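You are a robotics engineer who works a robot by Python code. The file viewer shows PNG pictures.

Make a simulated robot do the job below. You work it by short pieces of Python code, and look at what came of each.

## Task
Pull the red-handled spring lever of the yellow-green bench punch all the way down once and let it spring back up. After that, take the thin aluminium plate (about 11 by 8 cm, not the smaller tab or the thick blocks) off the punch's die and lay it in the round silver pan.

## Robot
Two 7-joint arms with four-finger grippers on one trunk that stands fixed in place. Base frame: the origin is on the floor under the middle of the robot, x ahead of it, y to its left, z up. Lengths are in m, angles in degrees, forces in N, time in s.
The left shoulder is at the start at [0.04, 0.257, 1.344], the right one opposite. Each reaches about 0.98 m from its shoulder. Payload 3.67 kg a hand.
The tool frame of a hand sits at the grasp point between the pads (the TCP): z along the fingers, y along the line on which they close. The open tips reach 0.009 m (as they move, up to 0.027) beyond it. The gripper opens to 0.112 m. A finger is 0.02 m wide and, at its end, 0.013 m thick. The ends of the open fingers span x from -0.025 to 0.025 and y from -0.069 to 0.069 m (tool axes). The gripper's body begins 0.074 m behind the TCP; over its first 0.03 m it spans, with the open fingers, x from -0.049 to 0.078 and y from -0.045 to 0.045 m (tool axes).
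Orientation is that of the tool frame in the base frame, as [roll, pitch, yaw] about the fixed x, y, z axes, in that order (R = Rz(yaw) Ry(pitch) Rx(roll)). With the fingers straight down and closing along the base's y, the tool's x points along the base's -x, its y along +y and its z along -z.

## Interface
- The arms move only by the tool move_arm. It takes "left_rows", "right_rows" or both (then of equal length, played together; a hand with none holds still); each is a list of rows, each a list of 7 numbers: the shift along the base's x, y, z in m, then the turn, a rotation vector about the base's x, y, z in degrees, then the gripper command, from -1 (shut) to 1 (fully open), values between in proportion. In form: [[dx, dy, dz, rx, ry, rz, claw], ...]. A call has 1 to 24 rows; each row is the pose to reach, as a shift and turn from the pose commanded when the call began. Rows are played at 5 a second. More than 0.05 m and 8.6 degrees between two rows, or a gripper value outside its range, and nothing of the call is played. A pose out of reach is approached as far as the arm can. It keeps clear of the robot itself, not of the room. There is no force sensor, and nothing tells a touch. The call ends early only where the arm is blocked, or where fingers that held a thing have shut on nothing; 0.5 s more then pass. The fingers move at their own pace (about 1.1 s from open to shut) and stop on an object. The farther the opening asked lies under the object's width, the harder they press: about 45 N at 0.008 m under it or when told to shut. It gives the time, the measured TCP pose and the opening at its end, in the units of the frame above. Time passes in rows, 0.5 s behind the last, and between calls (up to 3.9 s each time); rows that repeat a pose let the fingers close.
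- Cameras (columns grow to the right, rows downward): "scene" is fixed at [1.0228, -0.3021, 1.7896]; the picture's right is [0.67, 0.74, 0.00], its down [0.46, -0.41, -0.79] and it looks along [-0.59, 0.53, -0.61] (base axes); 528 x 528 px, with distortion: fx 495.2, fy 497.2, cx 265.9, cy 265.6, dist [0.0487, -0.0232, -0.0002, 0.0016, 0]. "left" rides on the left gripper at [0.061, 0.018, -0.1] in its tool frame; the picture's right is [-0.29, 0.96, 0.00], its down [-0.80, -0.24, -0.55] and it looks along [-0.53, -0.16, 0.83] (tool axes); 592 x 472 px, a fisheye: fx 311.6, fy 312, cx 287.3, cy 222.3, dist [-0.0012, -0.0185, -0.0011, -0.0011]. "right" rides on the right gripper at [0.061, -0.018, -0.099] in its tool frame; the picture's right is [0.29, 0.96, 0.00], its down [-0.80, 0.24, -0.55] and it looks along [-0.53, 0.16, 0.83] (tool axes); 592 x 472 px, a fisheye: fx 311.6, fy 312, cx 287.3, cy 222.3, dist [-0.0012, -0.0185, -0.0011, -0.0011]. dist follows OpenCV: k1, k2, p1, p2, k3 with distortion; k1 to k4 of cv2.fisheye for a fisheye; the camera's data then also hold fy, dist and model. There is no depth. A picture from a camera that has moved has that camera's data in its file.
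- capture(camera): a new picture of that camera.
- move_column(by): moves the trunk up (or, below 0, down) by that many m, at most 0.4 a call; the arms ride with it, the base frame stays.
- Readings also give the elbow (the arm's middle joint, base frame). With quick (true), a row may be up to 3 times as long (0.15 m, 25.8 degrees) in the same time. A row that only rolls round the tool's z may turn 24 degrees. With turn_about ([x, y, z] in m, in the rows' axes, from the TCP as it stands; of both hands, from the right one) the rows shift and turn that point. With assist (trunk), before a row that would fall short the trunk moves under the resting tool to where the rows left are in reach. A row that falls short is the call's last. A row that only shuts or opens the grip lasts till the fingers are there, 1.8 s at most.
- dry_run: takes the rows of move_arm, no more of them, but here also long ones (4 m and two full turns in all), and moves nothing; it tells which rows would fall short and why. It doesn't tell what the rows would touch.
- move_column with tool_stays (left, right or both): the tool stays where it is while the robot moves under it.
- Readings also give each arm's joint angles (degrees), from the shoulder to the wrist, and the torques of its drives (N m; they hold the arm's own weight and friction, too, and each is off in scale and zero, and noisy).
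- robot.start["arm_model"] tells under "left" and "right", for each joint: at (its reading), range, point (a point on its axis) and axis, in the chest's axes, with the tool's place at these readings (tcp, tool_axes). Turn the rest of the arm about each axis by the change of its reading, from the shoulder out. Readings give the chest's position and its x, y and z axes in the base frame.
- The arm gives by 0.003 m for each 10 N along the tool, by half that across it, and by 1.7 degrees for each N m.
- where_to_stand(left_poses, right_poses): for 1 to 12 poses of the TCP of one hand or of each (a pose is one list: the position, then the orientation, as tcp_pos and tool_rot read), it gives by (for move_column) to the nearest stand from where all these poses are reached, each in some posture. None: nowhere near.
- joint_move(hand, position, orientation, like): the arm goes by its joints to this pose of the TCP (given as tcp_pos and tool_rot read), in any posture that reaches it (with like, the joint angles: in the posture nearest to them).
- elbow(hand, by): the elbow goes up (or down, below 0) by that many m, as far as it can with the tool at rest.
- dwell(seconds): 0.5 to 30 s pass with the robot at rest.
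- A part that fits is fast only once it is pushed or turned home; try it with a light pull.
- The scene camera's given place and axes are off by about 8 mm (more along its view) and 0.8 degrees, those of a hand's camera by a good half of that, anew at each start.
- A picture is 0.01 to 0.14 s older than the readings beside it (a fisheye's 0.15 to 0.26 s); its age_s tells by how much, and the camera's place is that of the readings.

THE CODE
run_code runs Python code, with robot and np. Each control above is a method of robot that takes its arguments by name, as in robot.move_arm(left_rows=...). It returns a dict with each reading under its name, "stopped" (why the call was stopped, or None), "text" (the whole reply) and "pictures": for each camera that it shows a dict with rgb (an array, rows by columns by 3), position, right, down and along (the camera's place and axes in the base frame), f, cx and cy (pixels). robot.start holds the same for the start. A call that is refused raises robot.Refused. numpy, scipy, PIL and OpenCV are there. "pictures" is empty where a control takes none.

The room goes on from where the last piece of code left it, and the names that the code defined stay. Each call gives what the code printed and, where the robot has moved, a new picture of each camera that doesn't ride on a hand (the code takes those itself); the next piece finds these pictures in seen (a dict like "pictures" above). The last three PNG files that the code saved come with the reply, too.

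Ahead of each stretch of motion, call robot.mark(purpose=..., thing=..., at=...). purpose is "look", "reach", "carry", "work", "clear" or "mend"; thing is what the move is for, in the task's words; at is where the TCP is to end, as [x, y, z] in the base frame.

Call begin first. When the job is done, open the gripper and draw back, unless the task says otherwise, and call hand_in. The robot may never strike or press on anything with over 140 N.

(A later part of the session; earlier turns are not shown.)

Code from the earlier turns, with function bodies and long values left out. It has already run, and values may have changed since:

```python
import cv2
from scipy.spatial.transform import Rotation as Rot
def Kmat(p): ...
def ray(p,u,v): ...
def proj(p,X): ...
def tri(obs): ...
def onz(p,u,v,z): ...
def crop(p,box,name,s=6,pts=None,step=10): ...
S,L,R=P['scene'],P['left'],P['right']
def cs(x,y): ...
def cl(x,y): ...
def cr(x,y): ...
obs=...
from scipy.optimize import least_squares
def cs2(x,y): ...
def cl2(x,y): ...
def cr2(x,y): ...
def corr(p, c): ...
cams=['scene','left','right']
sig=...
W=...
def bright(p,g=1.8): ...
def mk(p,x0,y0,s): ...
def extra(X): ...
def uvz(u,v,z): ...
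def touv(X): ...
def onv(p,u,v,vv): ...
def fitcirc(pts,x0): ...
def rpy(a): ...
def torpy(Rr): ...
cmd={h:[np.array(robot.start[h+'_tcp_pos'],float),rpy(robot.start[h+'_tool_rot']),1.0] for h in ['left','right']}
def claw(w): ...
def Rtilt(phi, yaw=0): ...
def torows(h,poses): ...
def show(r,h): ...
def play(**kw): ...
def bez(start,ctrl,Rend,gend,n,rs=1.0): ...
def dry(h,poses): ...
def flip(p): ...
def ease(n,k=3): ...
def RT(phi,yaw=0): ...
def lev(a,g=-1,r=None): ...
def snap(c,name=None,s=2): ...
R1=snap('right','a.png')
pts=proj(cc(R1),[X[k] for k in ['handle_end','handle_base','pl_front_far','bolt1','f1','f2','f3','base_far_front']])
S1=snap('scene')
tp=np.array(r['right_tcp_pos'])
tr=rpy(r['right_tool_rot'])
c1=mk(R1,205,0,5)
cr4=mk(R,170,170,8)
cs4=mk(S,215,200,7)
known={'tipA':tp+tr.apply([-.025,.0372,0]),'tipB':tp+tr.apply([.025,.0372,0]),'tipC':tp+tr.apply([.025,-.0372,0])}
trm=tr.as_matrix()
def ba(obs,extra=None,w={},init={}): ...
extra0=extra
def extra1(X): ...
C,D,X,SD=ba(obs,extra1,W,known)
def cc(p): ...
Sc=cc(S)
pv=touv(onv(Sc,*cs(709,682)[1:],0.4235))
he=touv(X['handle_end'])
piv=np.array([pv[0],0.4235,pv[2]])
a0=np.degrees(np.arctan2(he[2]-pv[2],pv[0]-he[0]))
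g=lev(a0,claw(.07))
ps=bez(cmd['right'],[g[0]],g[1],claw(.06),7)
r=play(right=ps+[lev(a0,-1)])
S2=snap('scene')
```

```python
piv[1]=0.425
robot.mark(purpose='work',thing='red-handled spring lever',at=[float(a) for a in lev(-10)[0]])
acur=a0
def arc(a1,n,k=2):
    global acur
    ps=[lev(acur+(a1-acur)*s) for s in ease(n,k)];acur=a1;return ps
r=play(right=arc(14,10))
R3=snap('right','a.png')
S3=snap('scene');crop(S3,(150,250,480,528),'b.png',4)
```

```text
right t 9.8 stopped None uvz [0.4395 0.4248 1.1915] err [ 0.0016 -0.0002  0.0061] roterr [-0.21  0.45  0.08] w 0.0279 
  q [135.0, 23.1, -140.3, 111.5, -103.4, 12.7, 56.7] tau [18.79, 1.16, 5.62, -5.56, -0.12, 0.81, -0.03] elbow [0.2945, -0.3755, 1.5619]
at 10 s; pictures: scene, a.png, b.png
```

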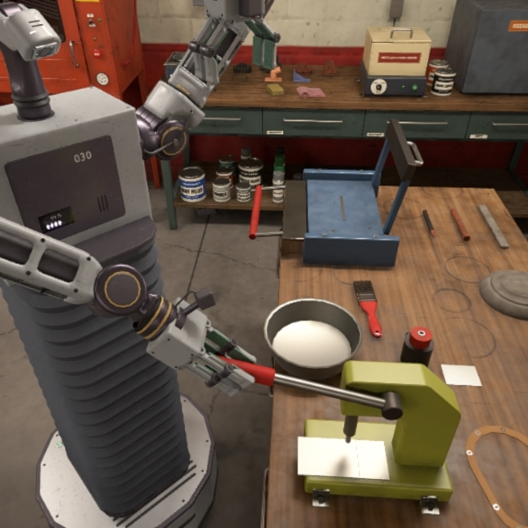

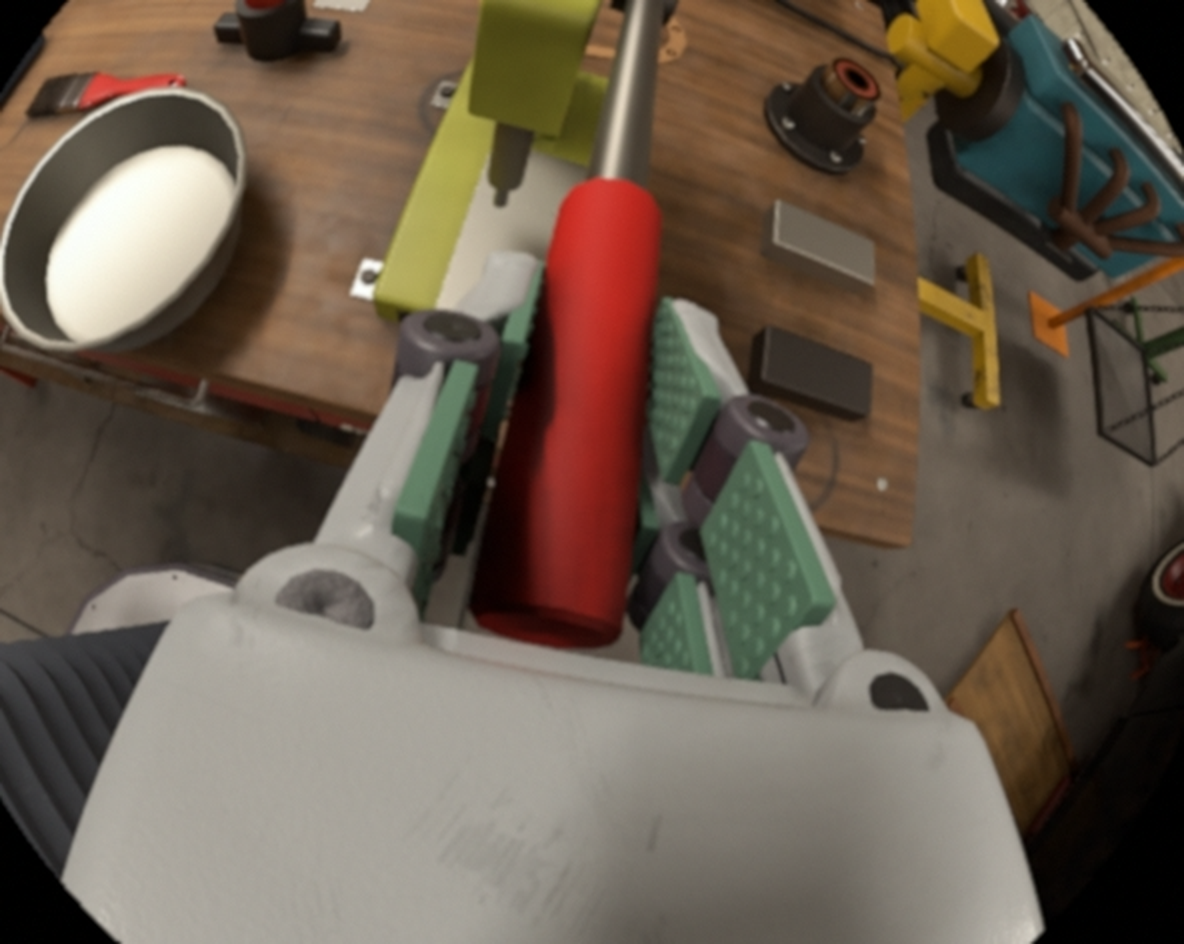

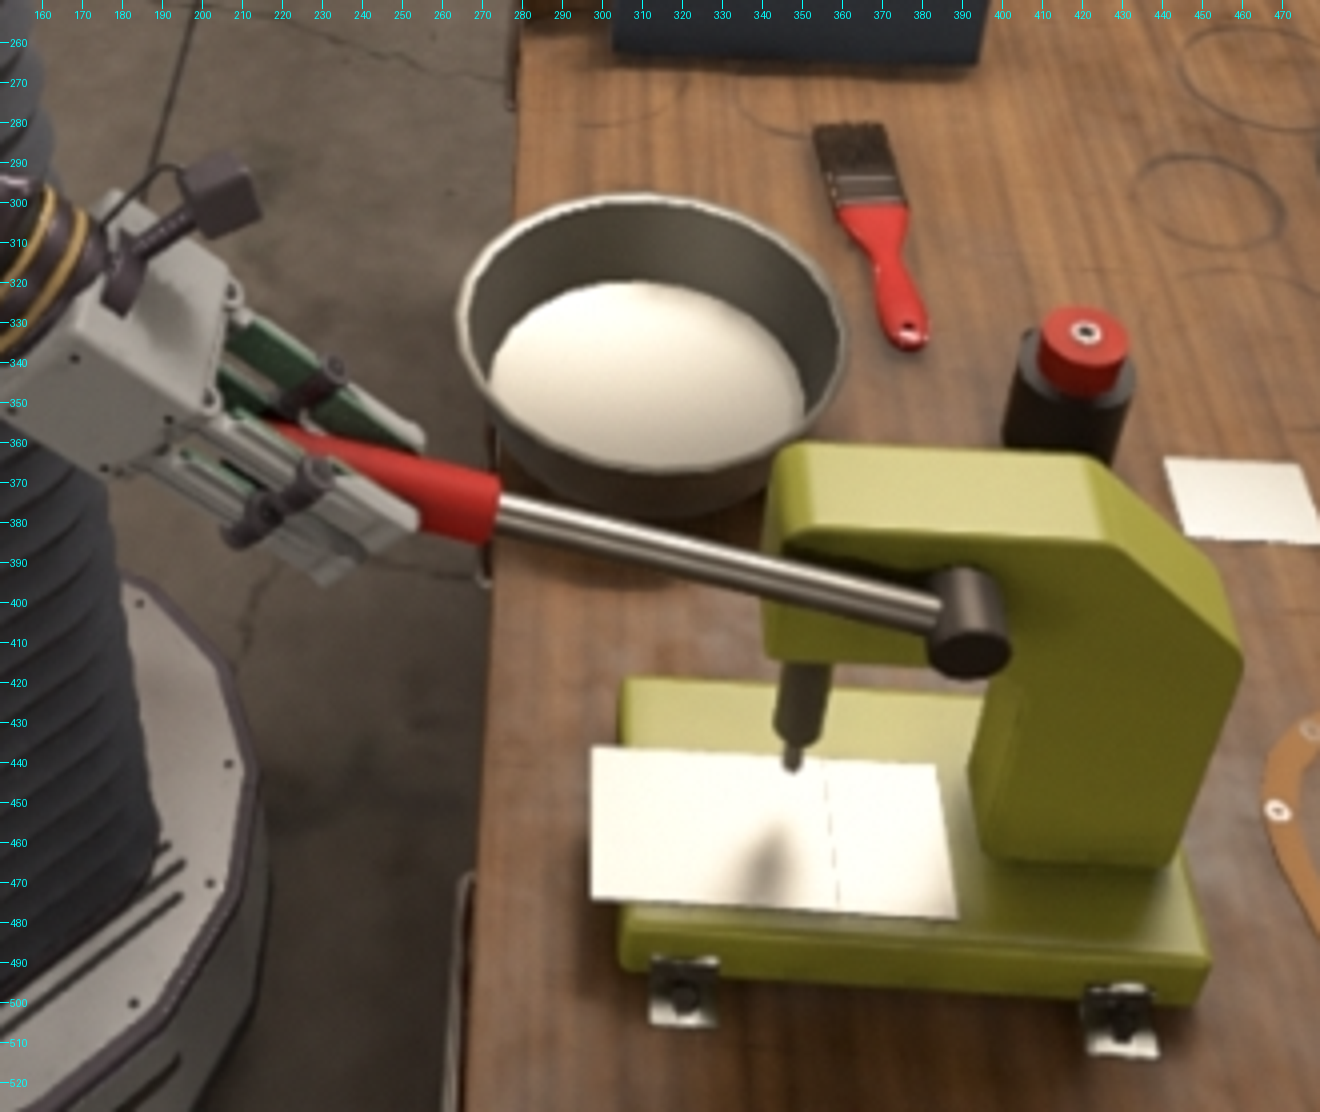

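```python
r3=r
print(touv(onv(Sc,150+793/4-.5,250+767/4-.5,0.3786)),touv(onv(Sc,*cs(500,795)[1:],0.3786)))
print(touv(onv(Sc,150+497/4-.5,250+510/4-.5,0.425)),touv(onv(Sc,150+938/4-.5,250+614/4-.5,0.425)))
print(dry('right',[lev(a) for a in range(10,-36,-5)]))
AM=robot.start['arm_model']['right']
def fk(q):
    Rr=Rot.identity();t=np.zeros(3);ax=[];pt=[]
    for i in range(7):
        a=np.array(AM['axis'][i]);p=np.array(AM['point'][i]);ax.append(Rr.apply(a));pt.append(Rr.apply(p)+t)
        Ri=Rot.from_rotvec(a*np.radians(q[i]-AM['at'][i]));t=t+Rr.apply(p-Ri.apply(p));Rr=Rr*Ri
    return Rr.apply(AM['tcp'])+t,np.array(ax),np.array(pt)
print(fk(r['right_joint angles'])[0]+r['chest position'],r['right_tcp_pos'],r['chest position'],r['chest axes'])
```

```text
[0.6498 0.3786 0.9488] [0.649  0.3786 0.9893]
[0.5058 0.425  1.1793] [0.6866 0.425  1.1284]
every row is in reach
[0.60722041 0.00914547 1.19639281] [0.6111, 0.0104, 1.1915] [0.0039, 0.0006, 1.3444] [[1.0, 0.0, -0.0031], [0.0, 1.0, -0.0011], [0.0031, 0.0011, 1.0]]
at 10 s; pictures: scene
```

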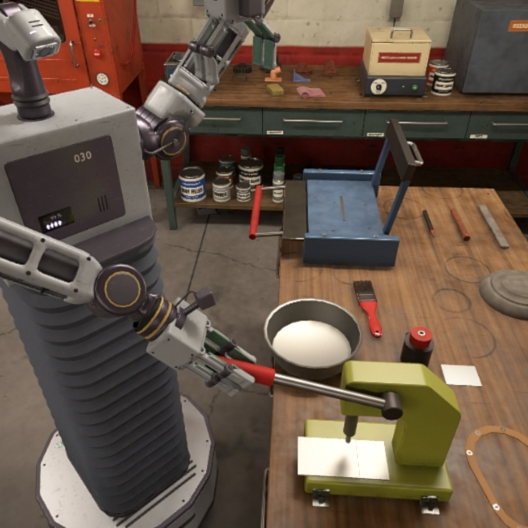

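```python
r=play(right=arc(-6,8))
R4=snap('right','a.png')
S4=snap('scene');crop(S4,(150,330,480,528),'b.png',4)
```

```text
right t 12.0 stopped None uvz [0.4324 0.4246 1.0961] err [ 0.0011 -0.0004  0.0042] roterr [-0.44  0.55 -0.01] w 0.0279 
  q [72.3, 47.6, -93.5, 114.6, -165.3, 26.6, 63.7] tau [17.09, 2.77, 8.45, 1.01, 0.12, 0.35, 0.08] elbow [0.2893, -0.4911, 1.2637]
at 12 s; pictures: scene, a.png, b.png
```

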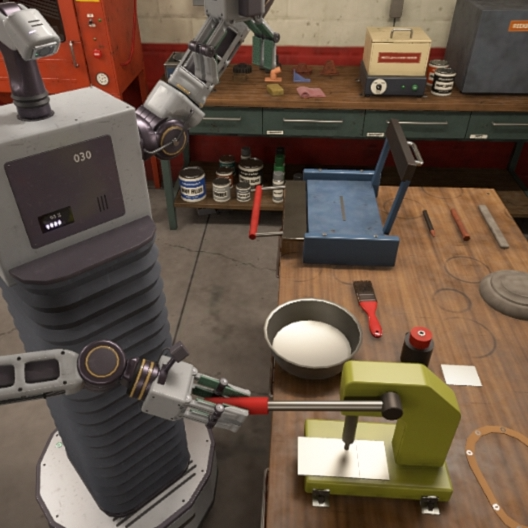

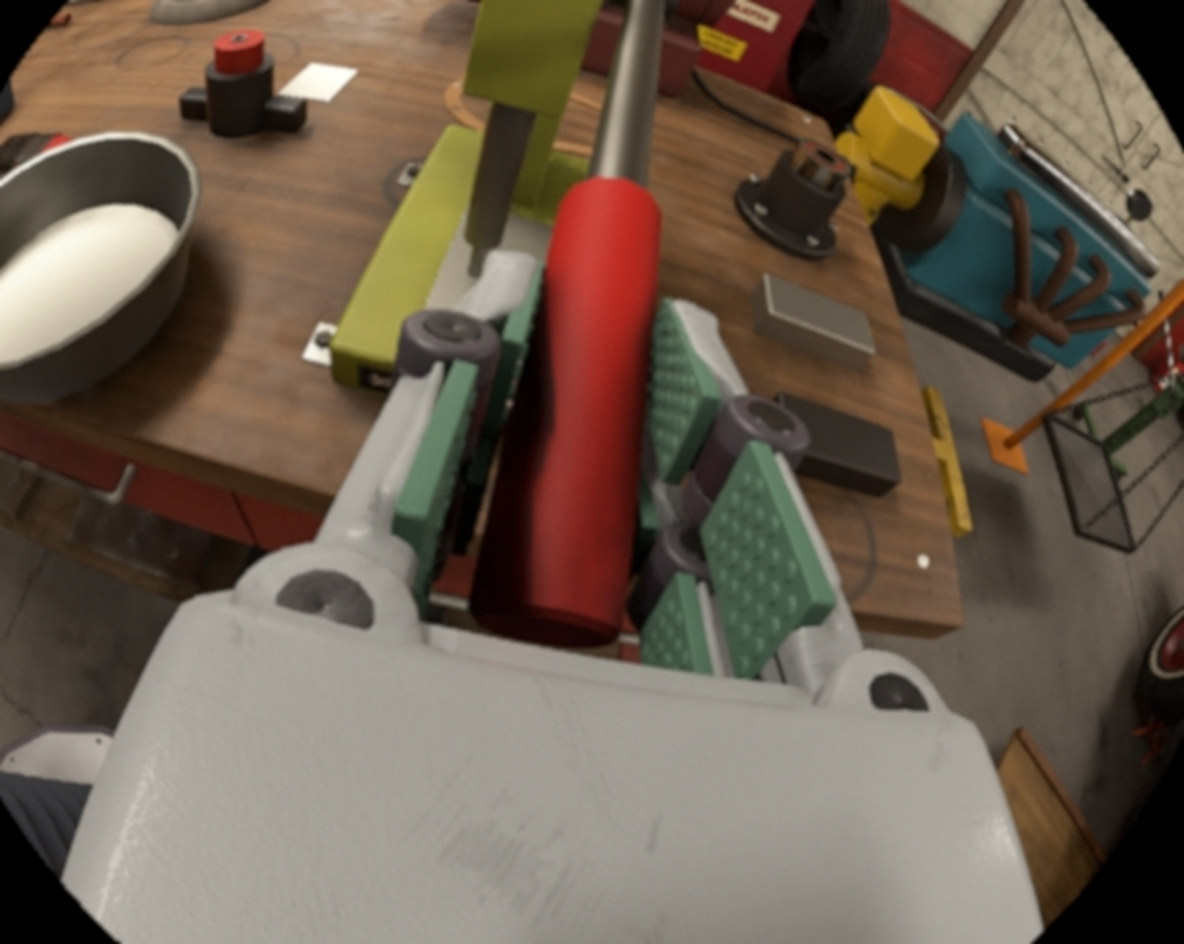

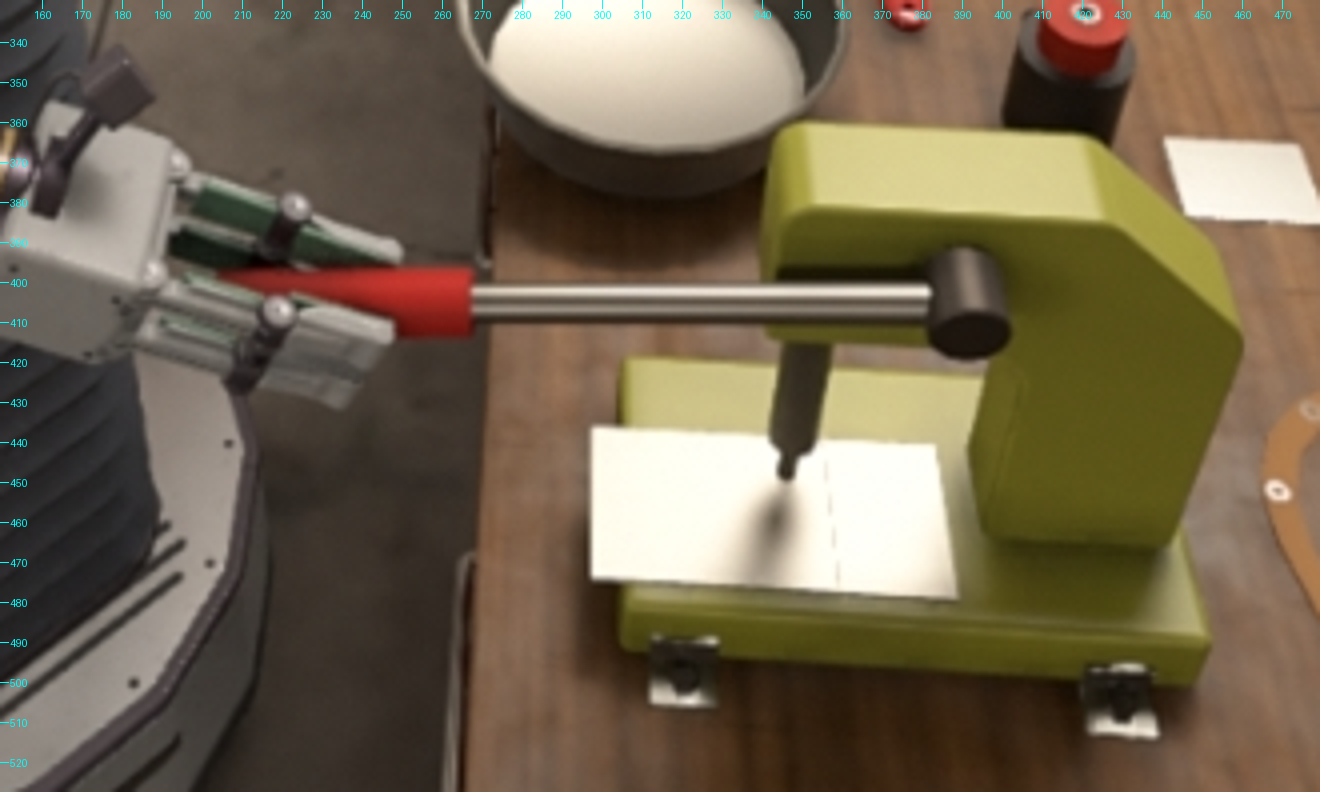

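```python
r4=r
ks=['pl_front_far','pl_back_far','seam_far','bolt1','bolt2','base_far_front','base_far_back']
crop(R3,(165,20,315,175),'a.png',7,proj(cc(R3),[X[k] for k in ks]+[uvz(.6495,.3786,.9488)]))
crop(R4,(140,45,300,205),'b.png',7,proj(cc(R4),[X[k] for k in ks]+[uvz(.6495,.3786,.923)]))
print(touv(onv(Sc,150+787/4-.5,330+476/4-.5,0.3786)))
print(dry('right',[lev(a) for a in range(-8,-36,-3)]))
```

```text
[0.6493 0.3786 0.9248]
every row is in reach
at 12 s; pictures: scene, a.png, b.png
```

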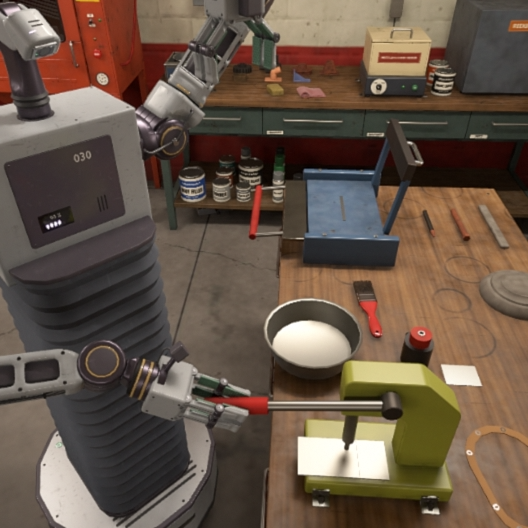

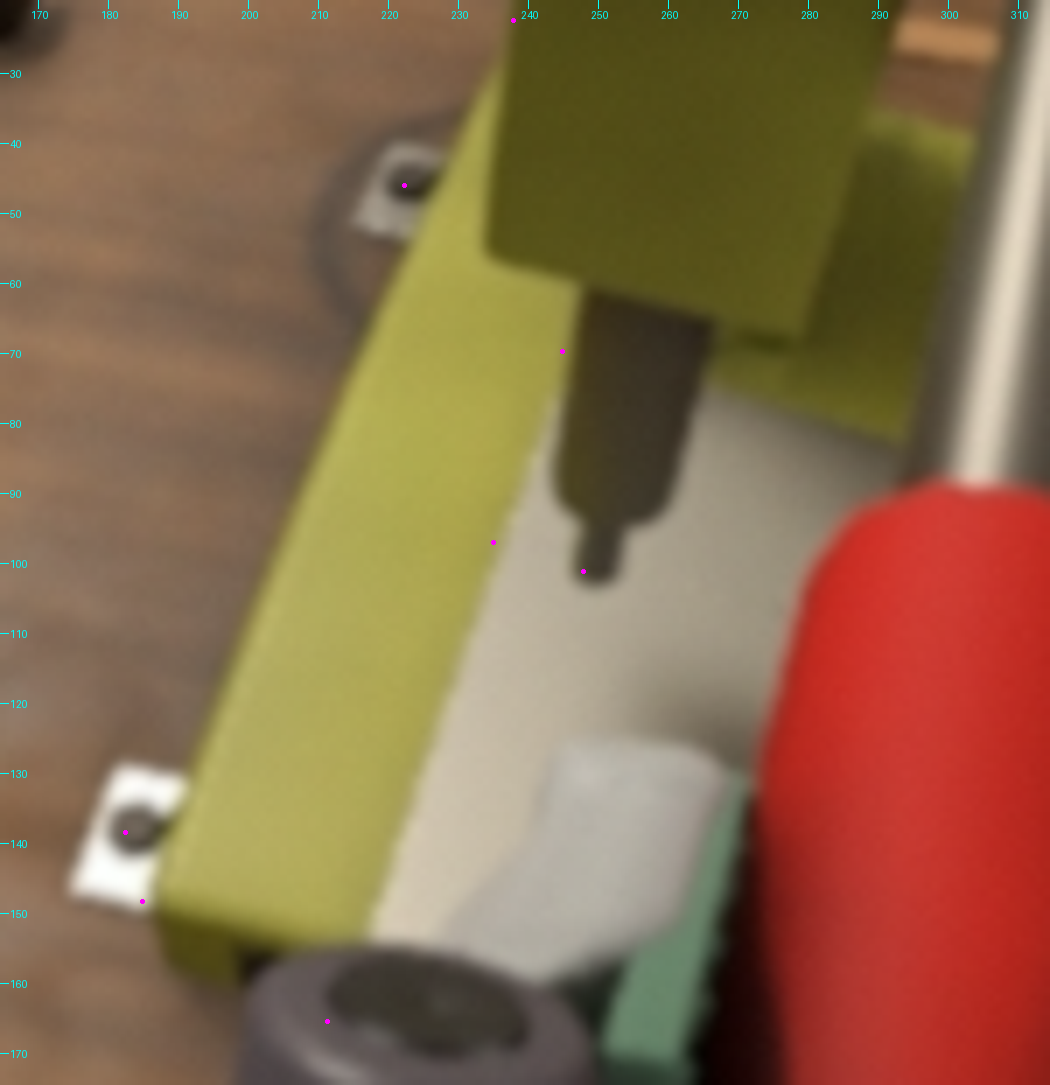

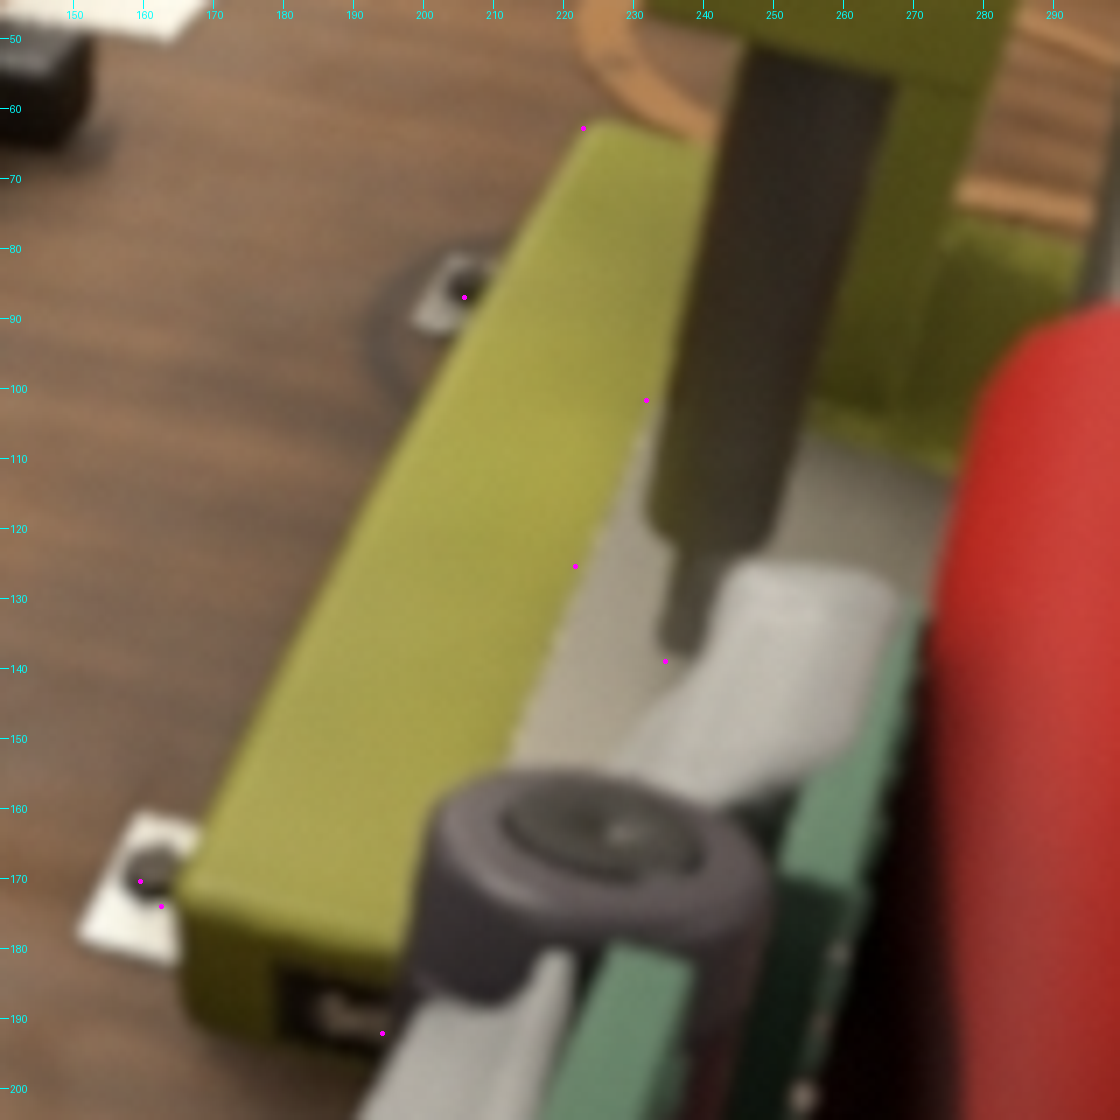

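```python
def levang(p):
    im=p['rgb'].astype(np.float32);red=np.clip((im[...,0]-1.9*im[...,1])/(im[...,0]+10)*3,0,1)
    As=np.arange(-30,60,.05);sc=np.zeros(len(As))
    for rr in np.arange(.208,.228,.002):
        uv=proj(Sc,[uvz(.698-rr*np.cos(np.radians(a)),.425,1.124+rr*np.sin(np.radians(a))) for a in As]).astype(np.float32)
        sc+=cv2.remap(red,uv[:,0][None],uv[:,1][None],cv2.INTER_LINEAR)[0]
    sc[sc<sc.max()*.3]=0
    return round(float((sc*As).sum()/sc.sum()),2)
print([levang(p) for p in [S,S2,S3,S4]])
r=play(right=arc(-8.5,2,1))
S5=snap('scene');print(levang(S5));crop(S5,(150,330,480,528),'b.png',4)
R5=snap('right');crop(R5,(140,45,380,340),'a.png',4)
```

```text
[50.11, 51.36, 15.79, -4.78]
right t 12.8 stopped None uvz [0.4324 0.4249 1.085 ] err [-0.0004 -0.0001  0.0048] roterr [-0.28  0.55 -0.05] w 0.0279 
  q [57.9, 46.9, -80.2, 113.4, -164.6, 26.0, 53.3] tau [16.04, 4.08, 7.16, 1.39, 0.3, 0.18, 0.09] elbow [0.2652, -0.491, 1.2078]
-7.1
at 13 s; pictures: scene, b.png, a.png
```

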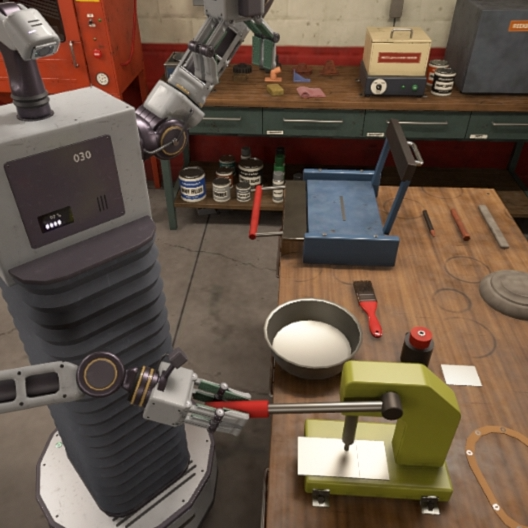

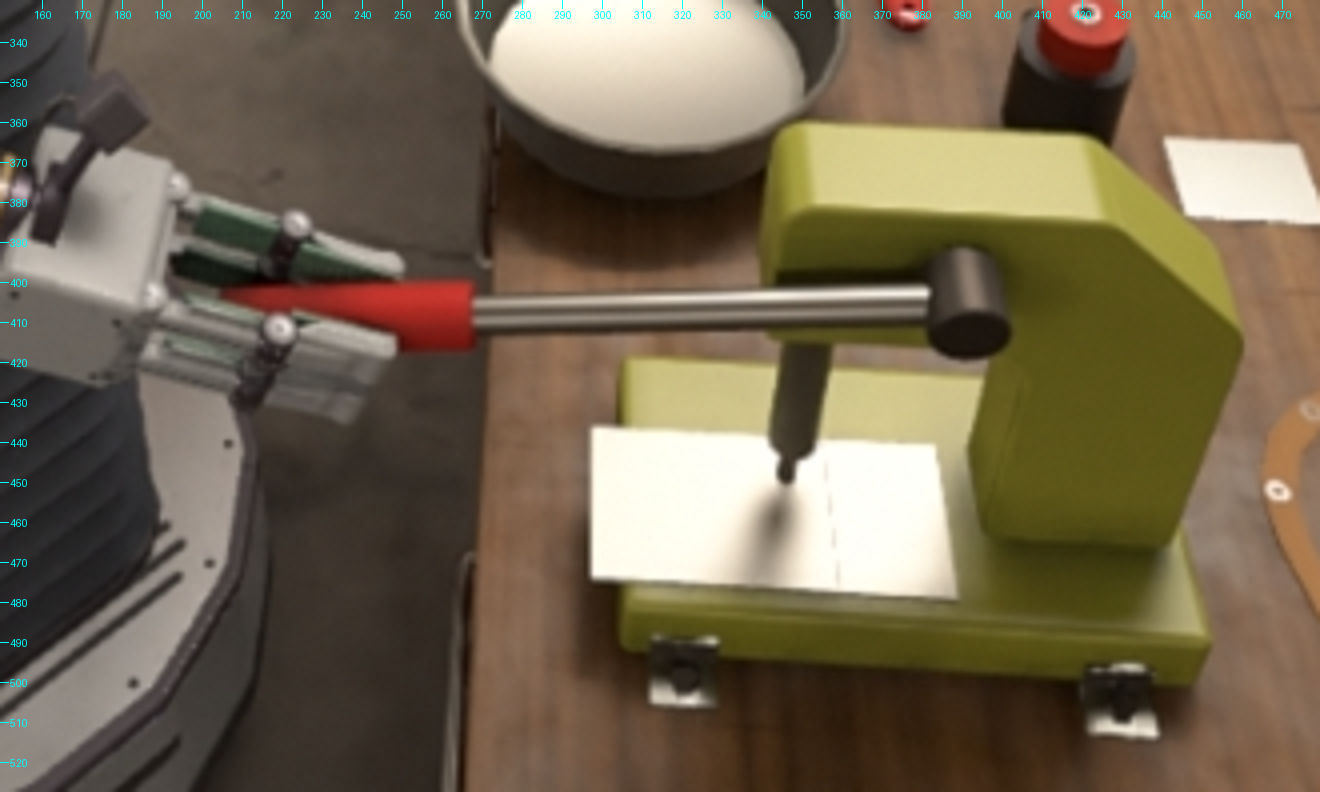

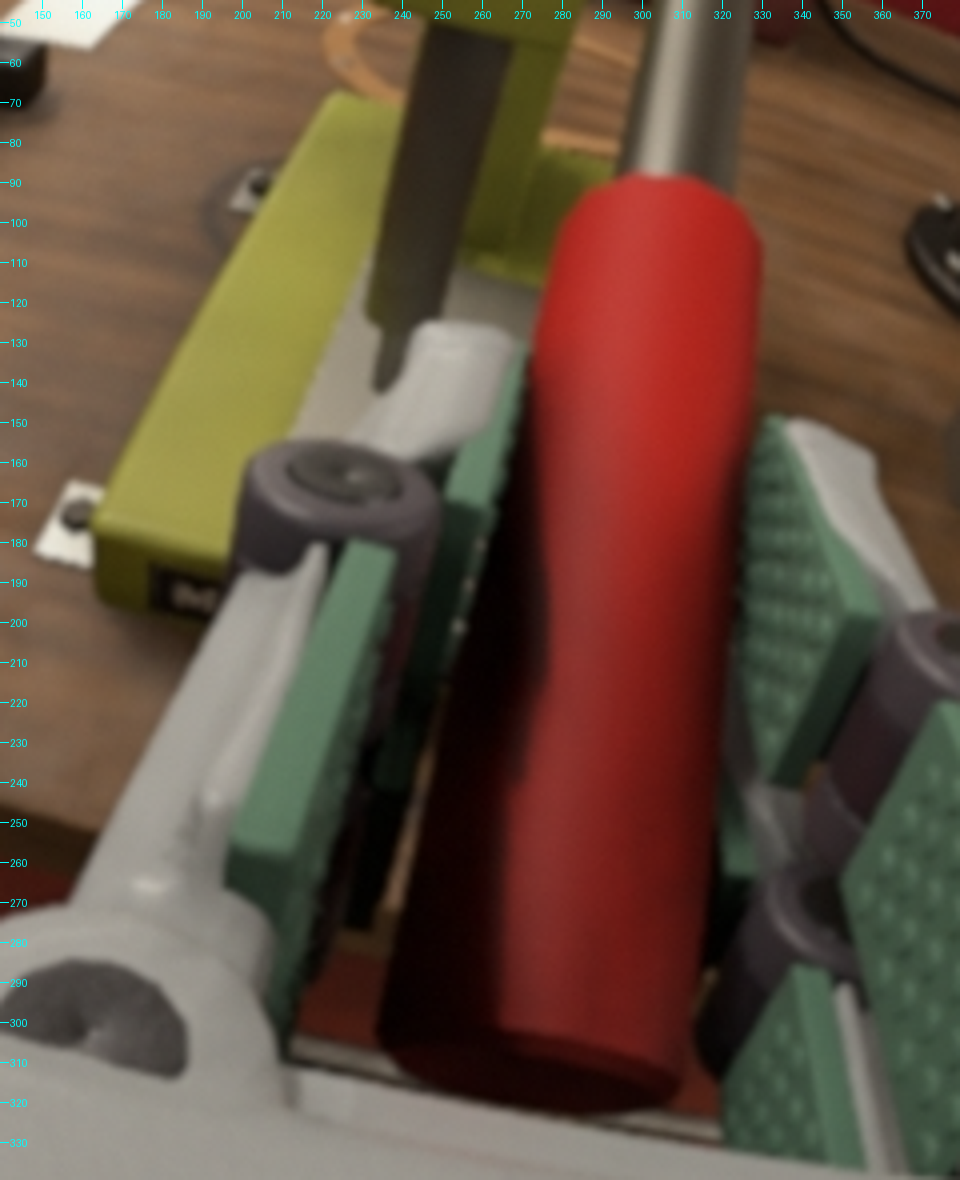

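```python
prev=levang(S5)
for i in range(4):
    r=play(right=arc(acur-3,2,1))
    S6=snap('scene');a=levang(S6);e=r['right_tcp_pos'][2]-cmd['right'][0][2];print('cmd',acur,'lever',a,'lag',e)
    if prev-a<2.2 or e>.008 or r['stopped']: break
    prev=a
crop(S6,(150,330,480,528),'b.png',4)
R6=snap('right');crop(R6,(140,45,380,340),'a.png',4)
```

```text
right t 13.6 stopped None uvz [0.4336 0.4251 1.0818] err [-0.0016  0.0001  0.0155] roterr [-0.59  1.96 -0.  ] w 0.0279 
  q [43.4, 44.1, -66.6, 112.1, -165.0, 23.4, 42.7] tau [6.14, 6.45, -1.22, -1.8, 0.89, 2.93, -0.09] elbow [0.2373, -0.4828, 1.1546]
cmd -11.5 lever -7.56 lag 0.015529342292643245
at 14 s; pictures: scene, b.png, a.png
```

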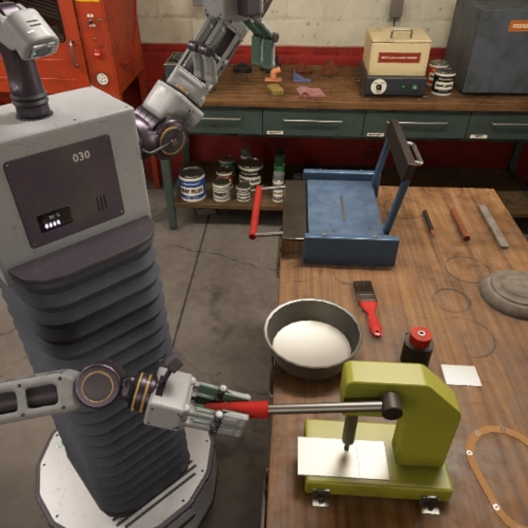

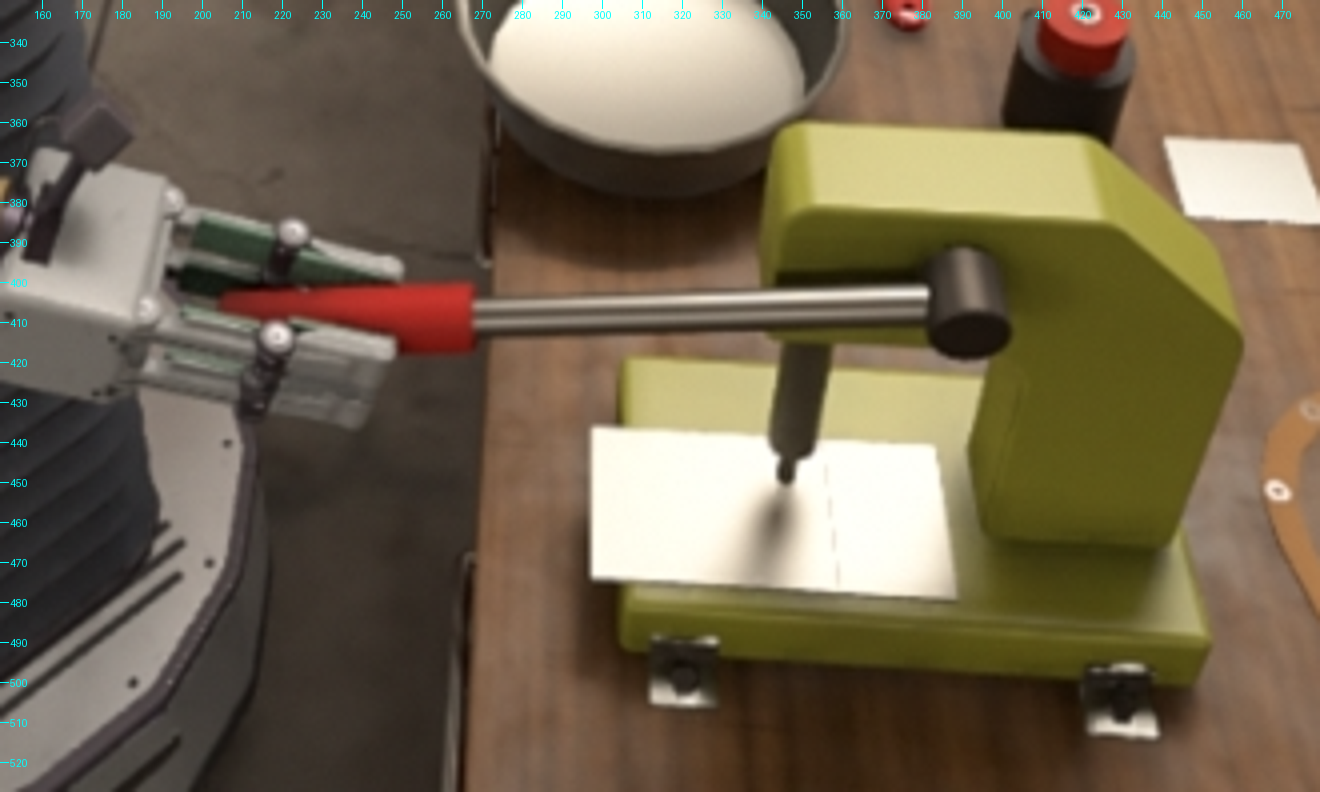

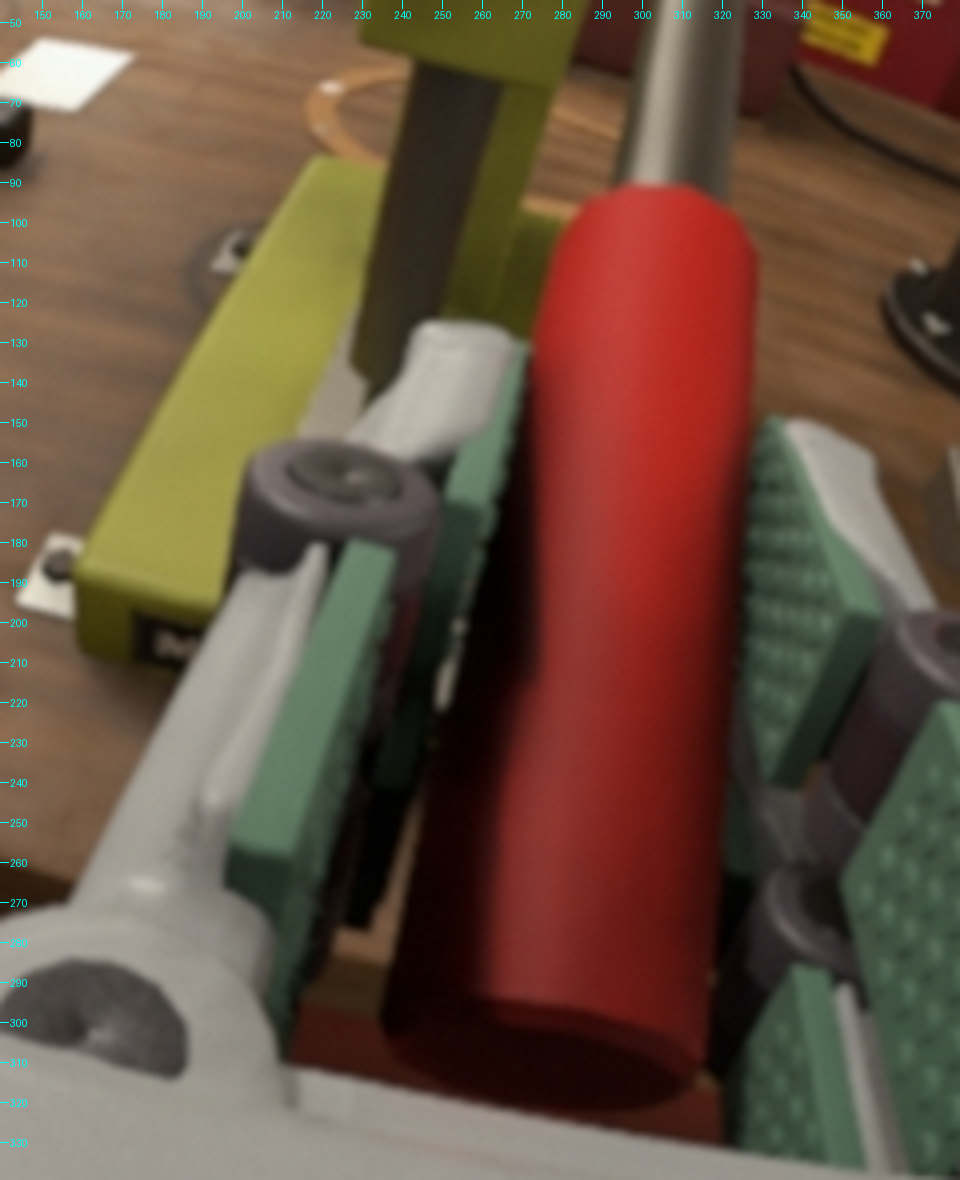

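```python
p,Rr,_=lev(-13.3)
r=play(right=[(p,lev(-10.5)[1],-1)])
S7=snap('scene');print(levang(S7));crop(S7,(150,330,480,528),'b.png',4)
R7=snap('right');crop(R7,(140,45,380,340),'a.png',4)
```

```text
right t 14.1 stopped None uvz [0.4339 0.4251 1.0795] err [-0.0032  0.0001  0.0215] roterr [-0.62  3.46  0.21] w 0.0279 
  q [42.9, 43.7, -66.3, 111.4, -165.3, 22.5, 42.5] tau [-1.16, 8.32, -8.05, -6.46, 1.88, 5.01, -0.1] elbow [0.236, -0.4784, 1.1574]
-7.7
at 14 s; pictures: scene, b.png, a.png
```

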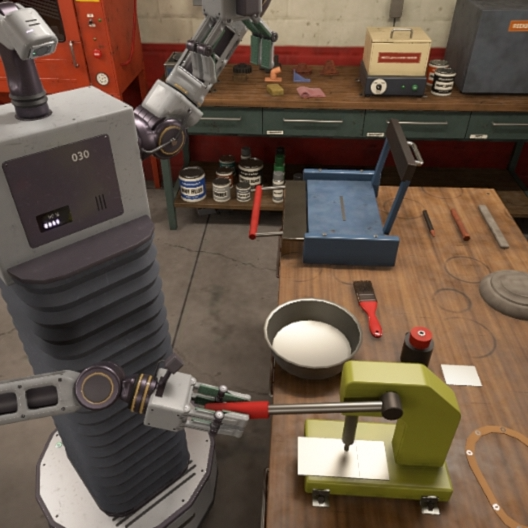

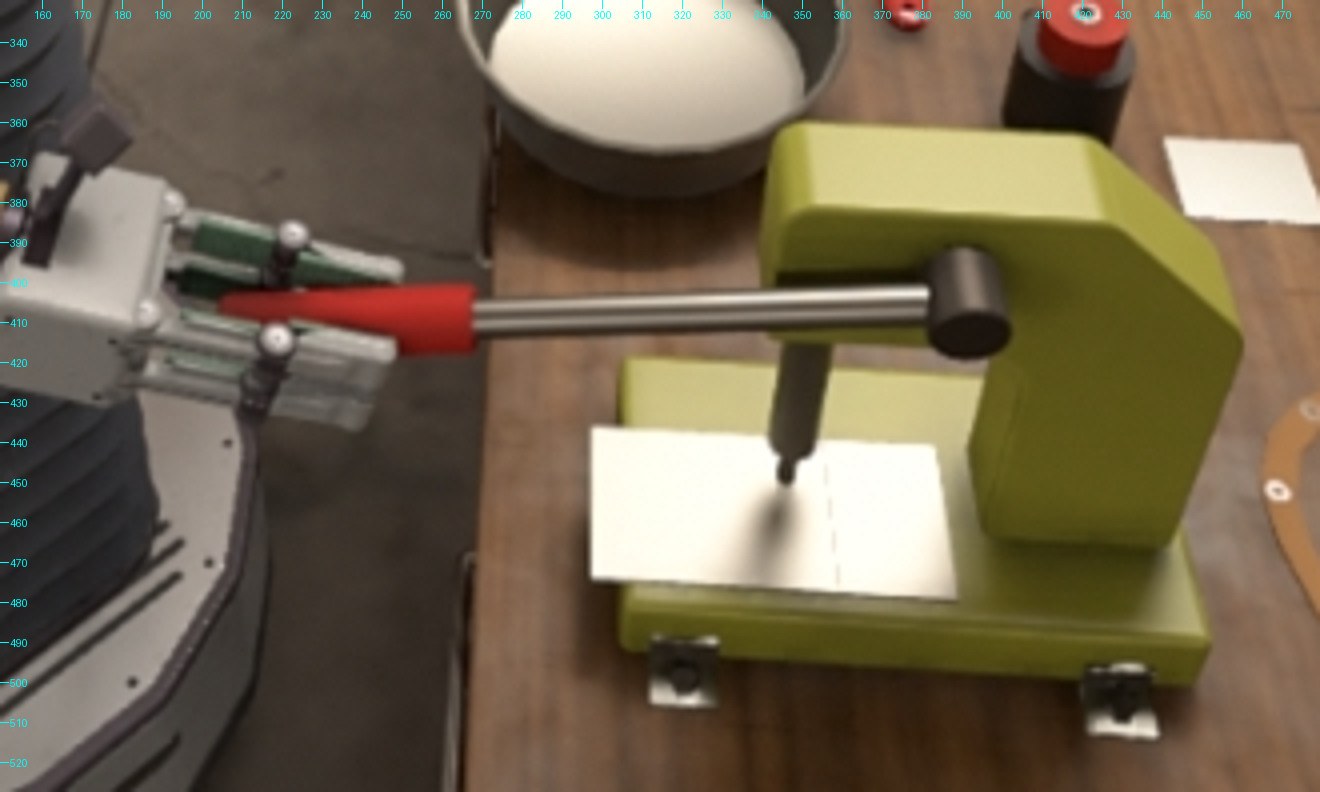

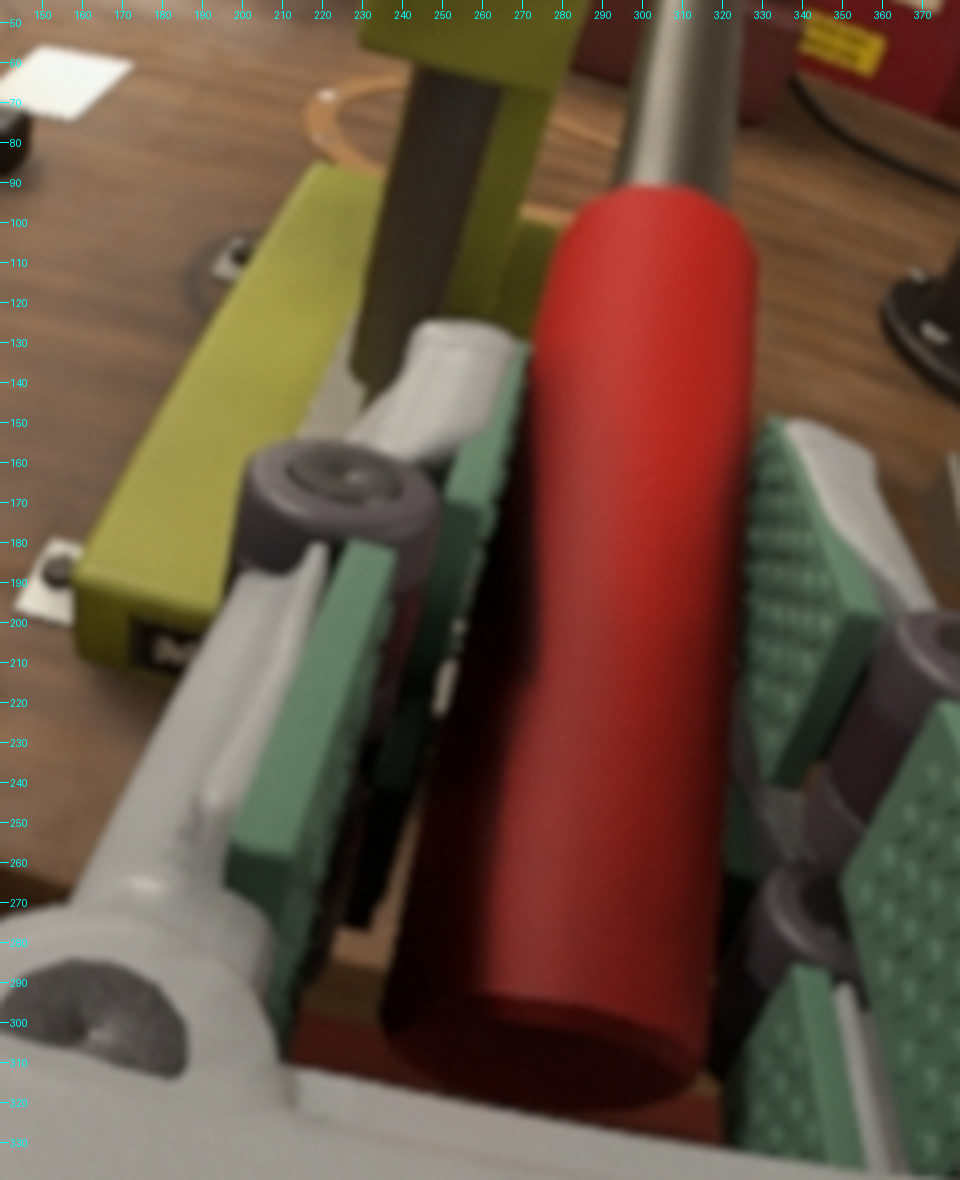

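```python
phi0=14
up=[lev(a) for a in [-7,0,10,20,30,38,44]]
for phi in [15,25]:
    ps=[(uvz(.42,.42,1.28),RT(22),1),(uvz(.5,.396,1.02),RT(phi),1),(uvz(.54,.396,.93),RT(phi),1),(uvz(.50,.39,.955),RT(phi),1),(uvz(.45,.25,1.02),RT(phi),1),(uvz(.51,.08,1.0),RT(phi),1),(uvz(.51,.08,.9),RT(phi),1)]
    print(dry('right',up+ps))
```

```text
every row is in reach
every row is in reach
at 14 s; pictures: scene
```

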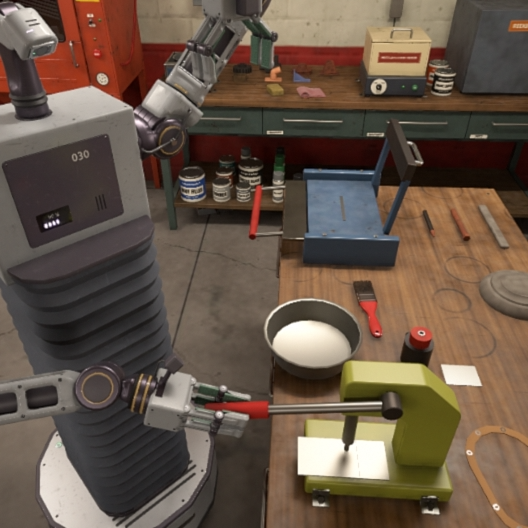

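```python
acur=-9.5
robot.mark(purpose='work',thing='red-handled spring lever',at=[float(a) for a in lev(44)[0]])
r=play(right=arc(44,13))
if not r['stopped']:
    robot.mark(purpose='clear',thing='red-handled spring lever',at=[float(a) for a in lev(44)[0]])
    r=play(right=[lev(44,claw(.104))])
S8=snap('scene');print(levang(S8));crop(S8,(150,200,480,528),'b.png',3)
R8=snap('right','a.png')
```

```text
right t 17.1 stopped None uvz [0.5073 0.4248 1.3093] err [ 0.0018 -0.0002  0.0016] roterr [ 0.19 -0.15  0.27] w 0.0279 
  q [93.8, 13.5, -70.1, 74.0, -97.5, 91.3, 14.4] tau [28.28, -0.35, 11.37, 1.53, 0.26, 0.59, 0.07] elbow [0.3858, -0.3078, 1.3792]
right t 18.7 stopped None uvz [0.5028 0.427  1.3089] err [-0.0028  0.002   0.0012] roterr [-0.   -0.05  0.1 ] w 0.1044 
  q [93.8, 14.0, -70.1, 74.7, -97.6, 91.4, 14.9] tau [29.39, 0.94, 12.75, 0.57, -0.25, -0.54, -0.06] elbow [0.384, -0.3073, 1.3769]
50.14
at 19 s; pictures: scene, b.png, a.png
```

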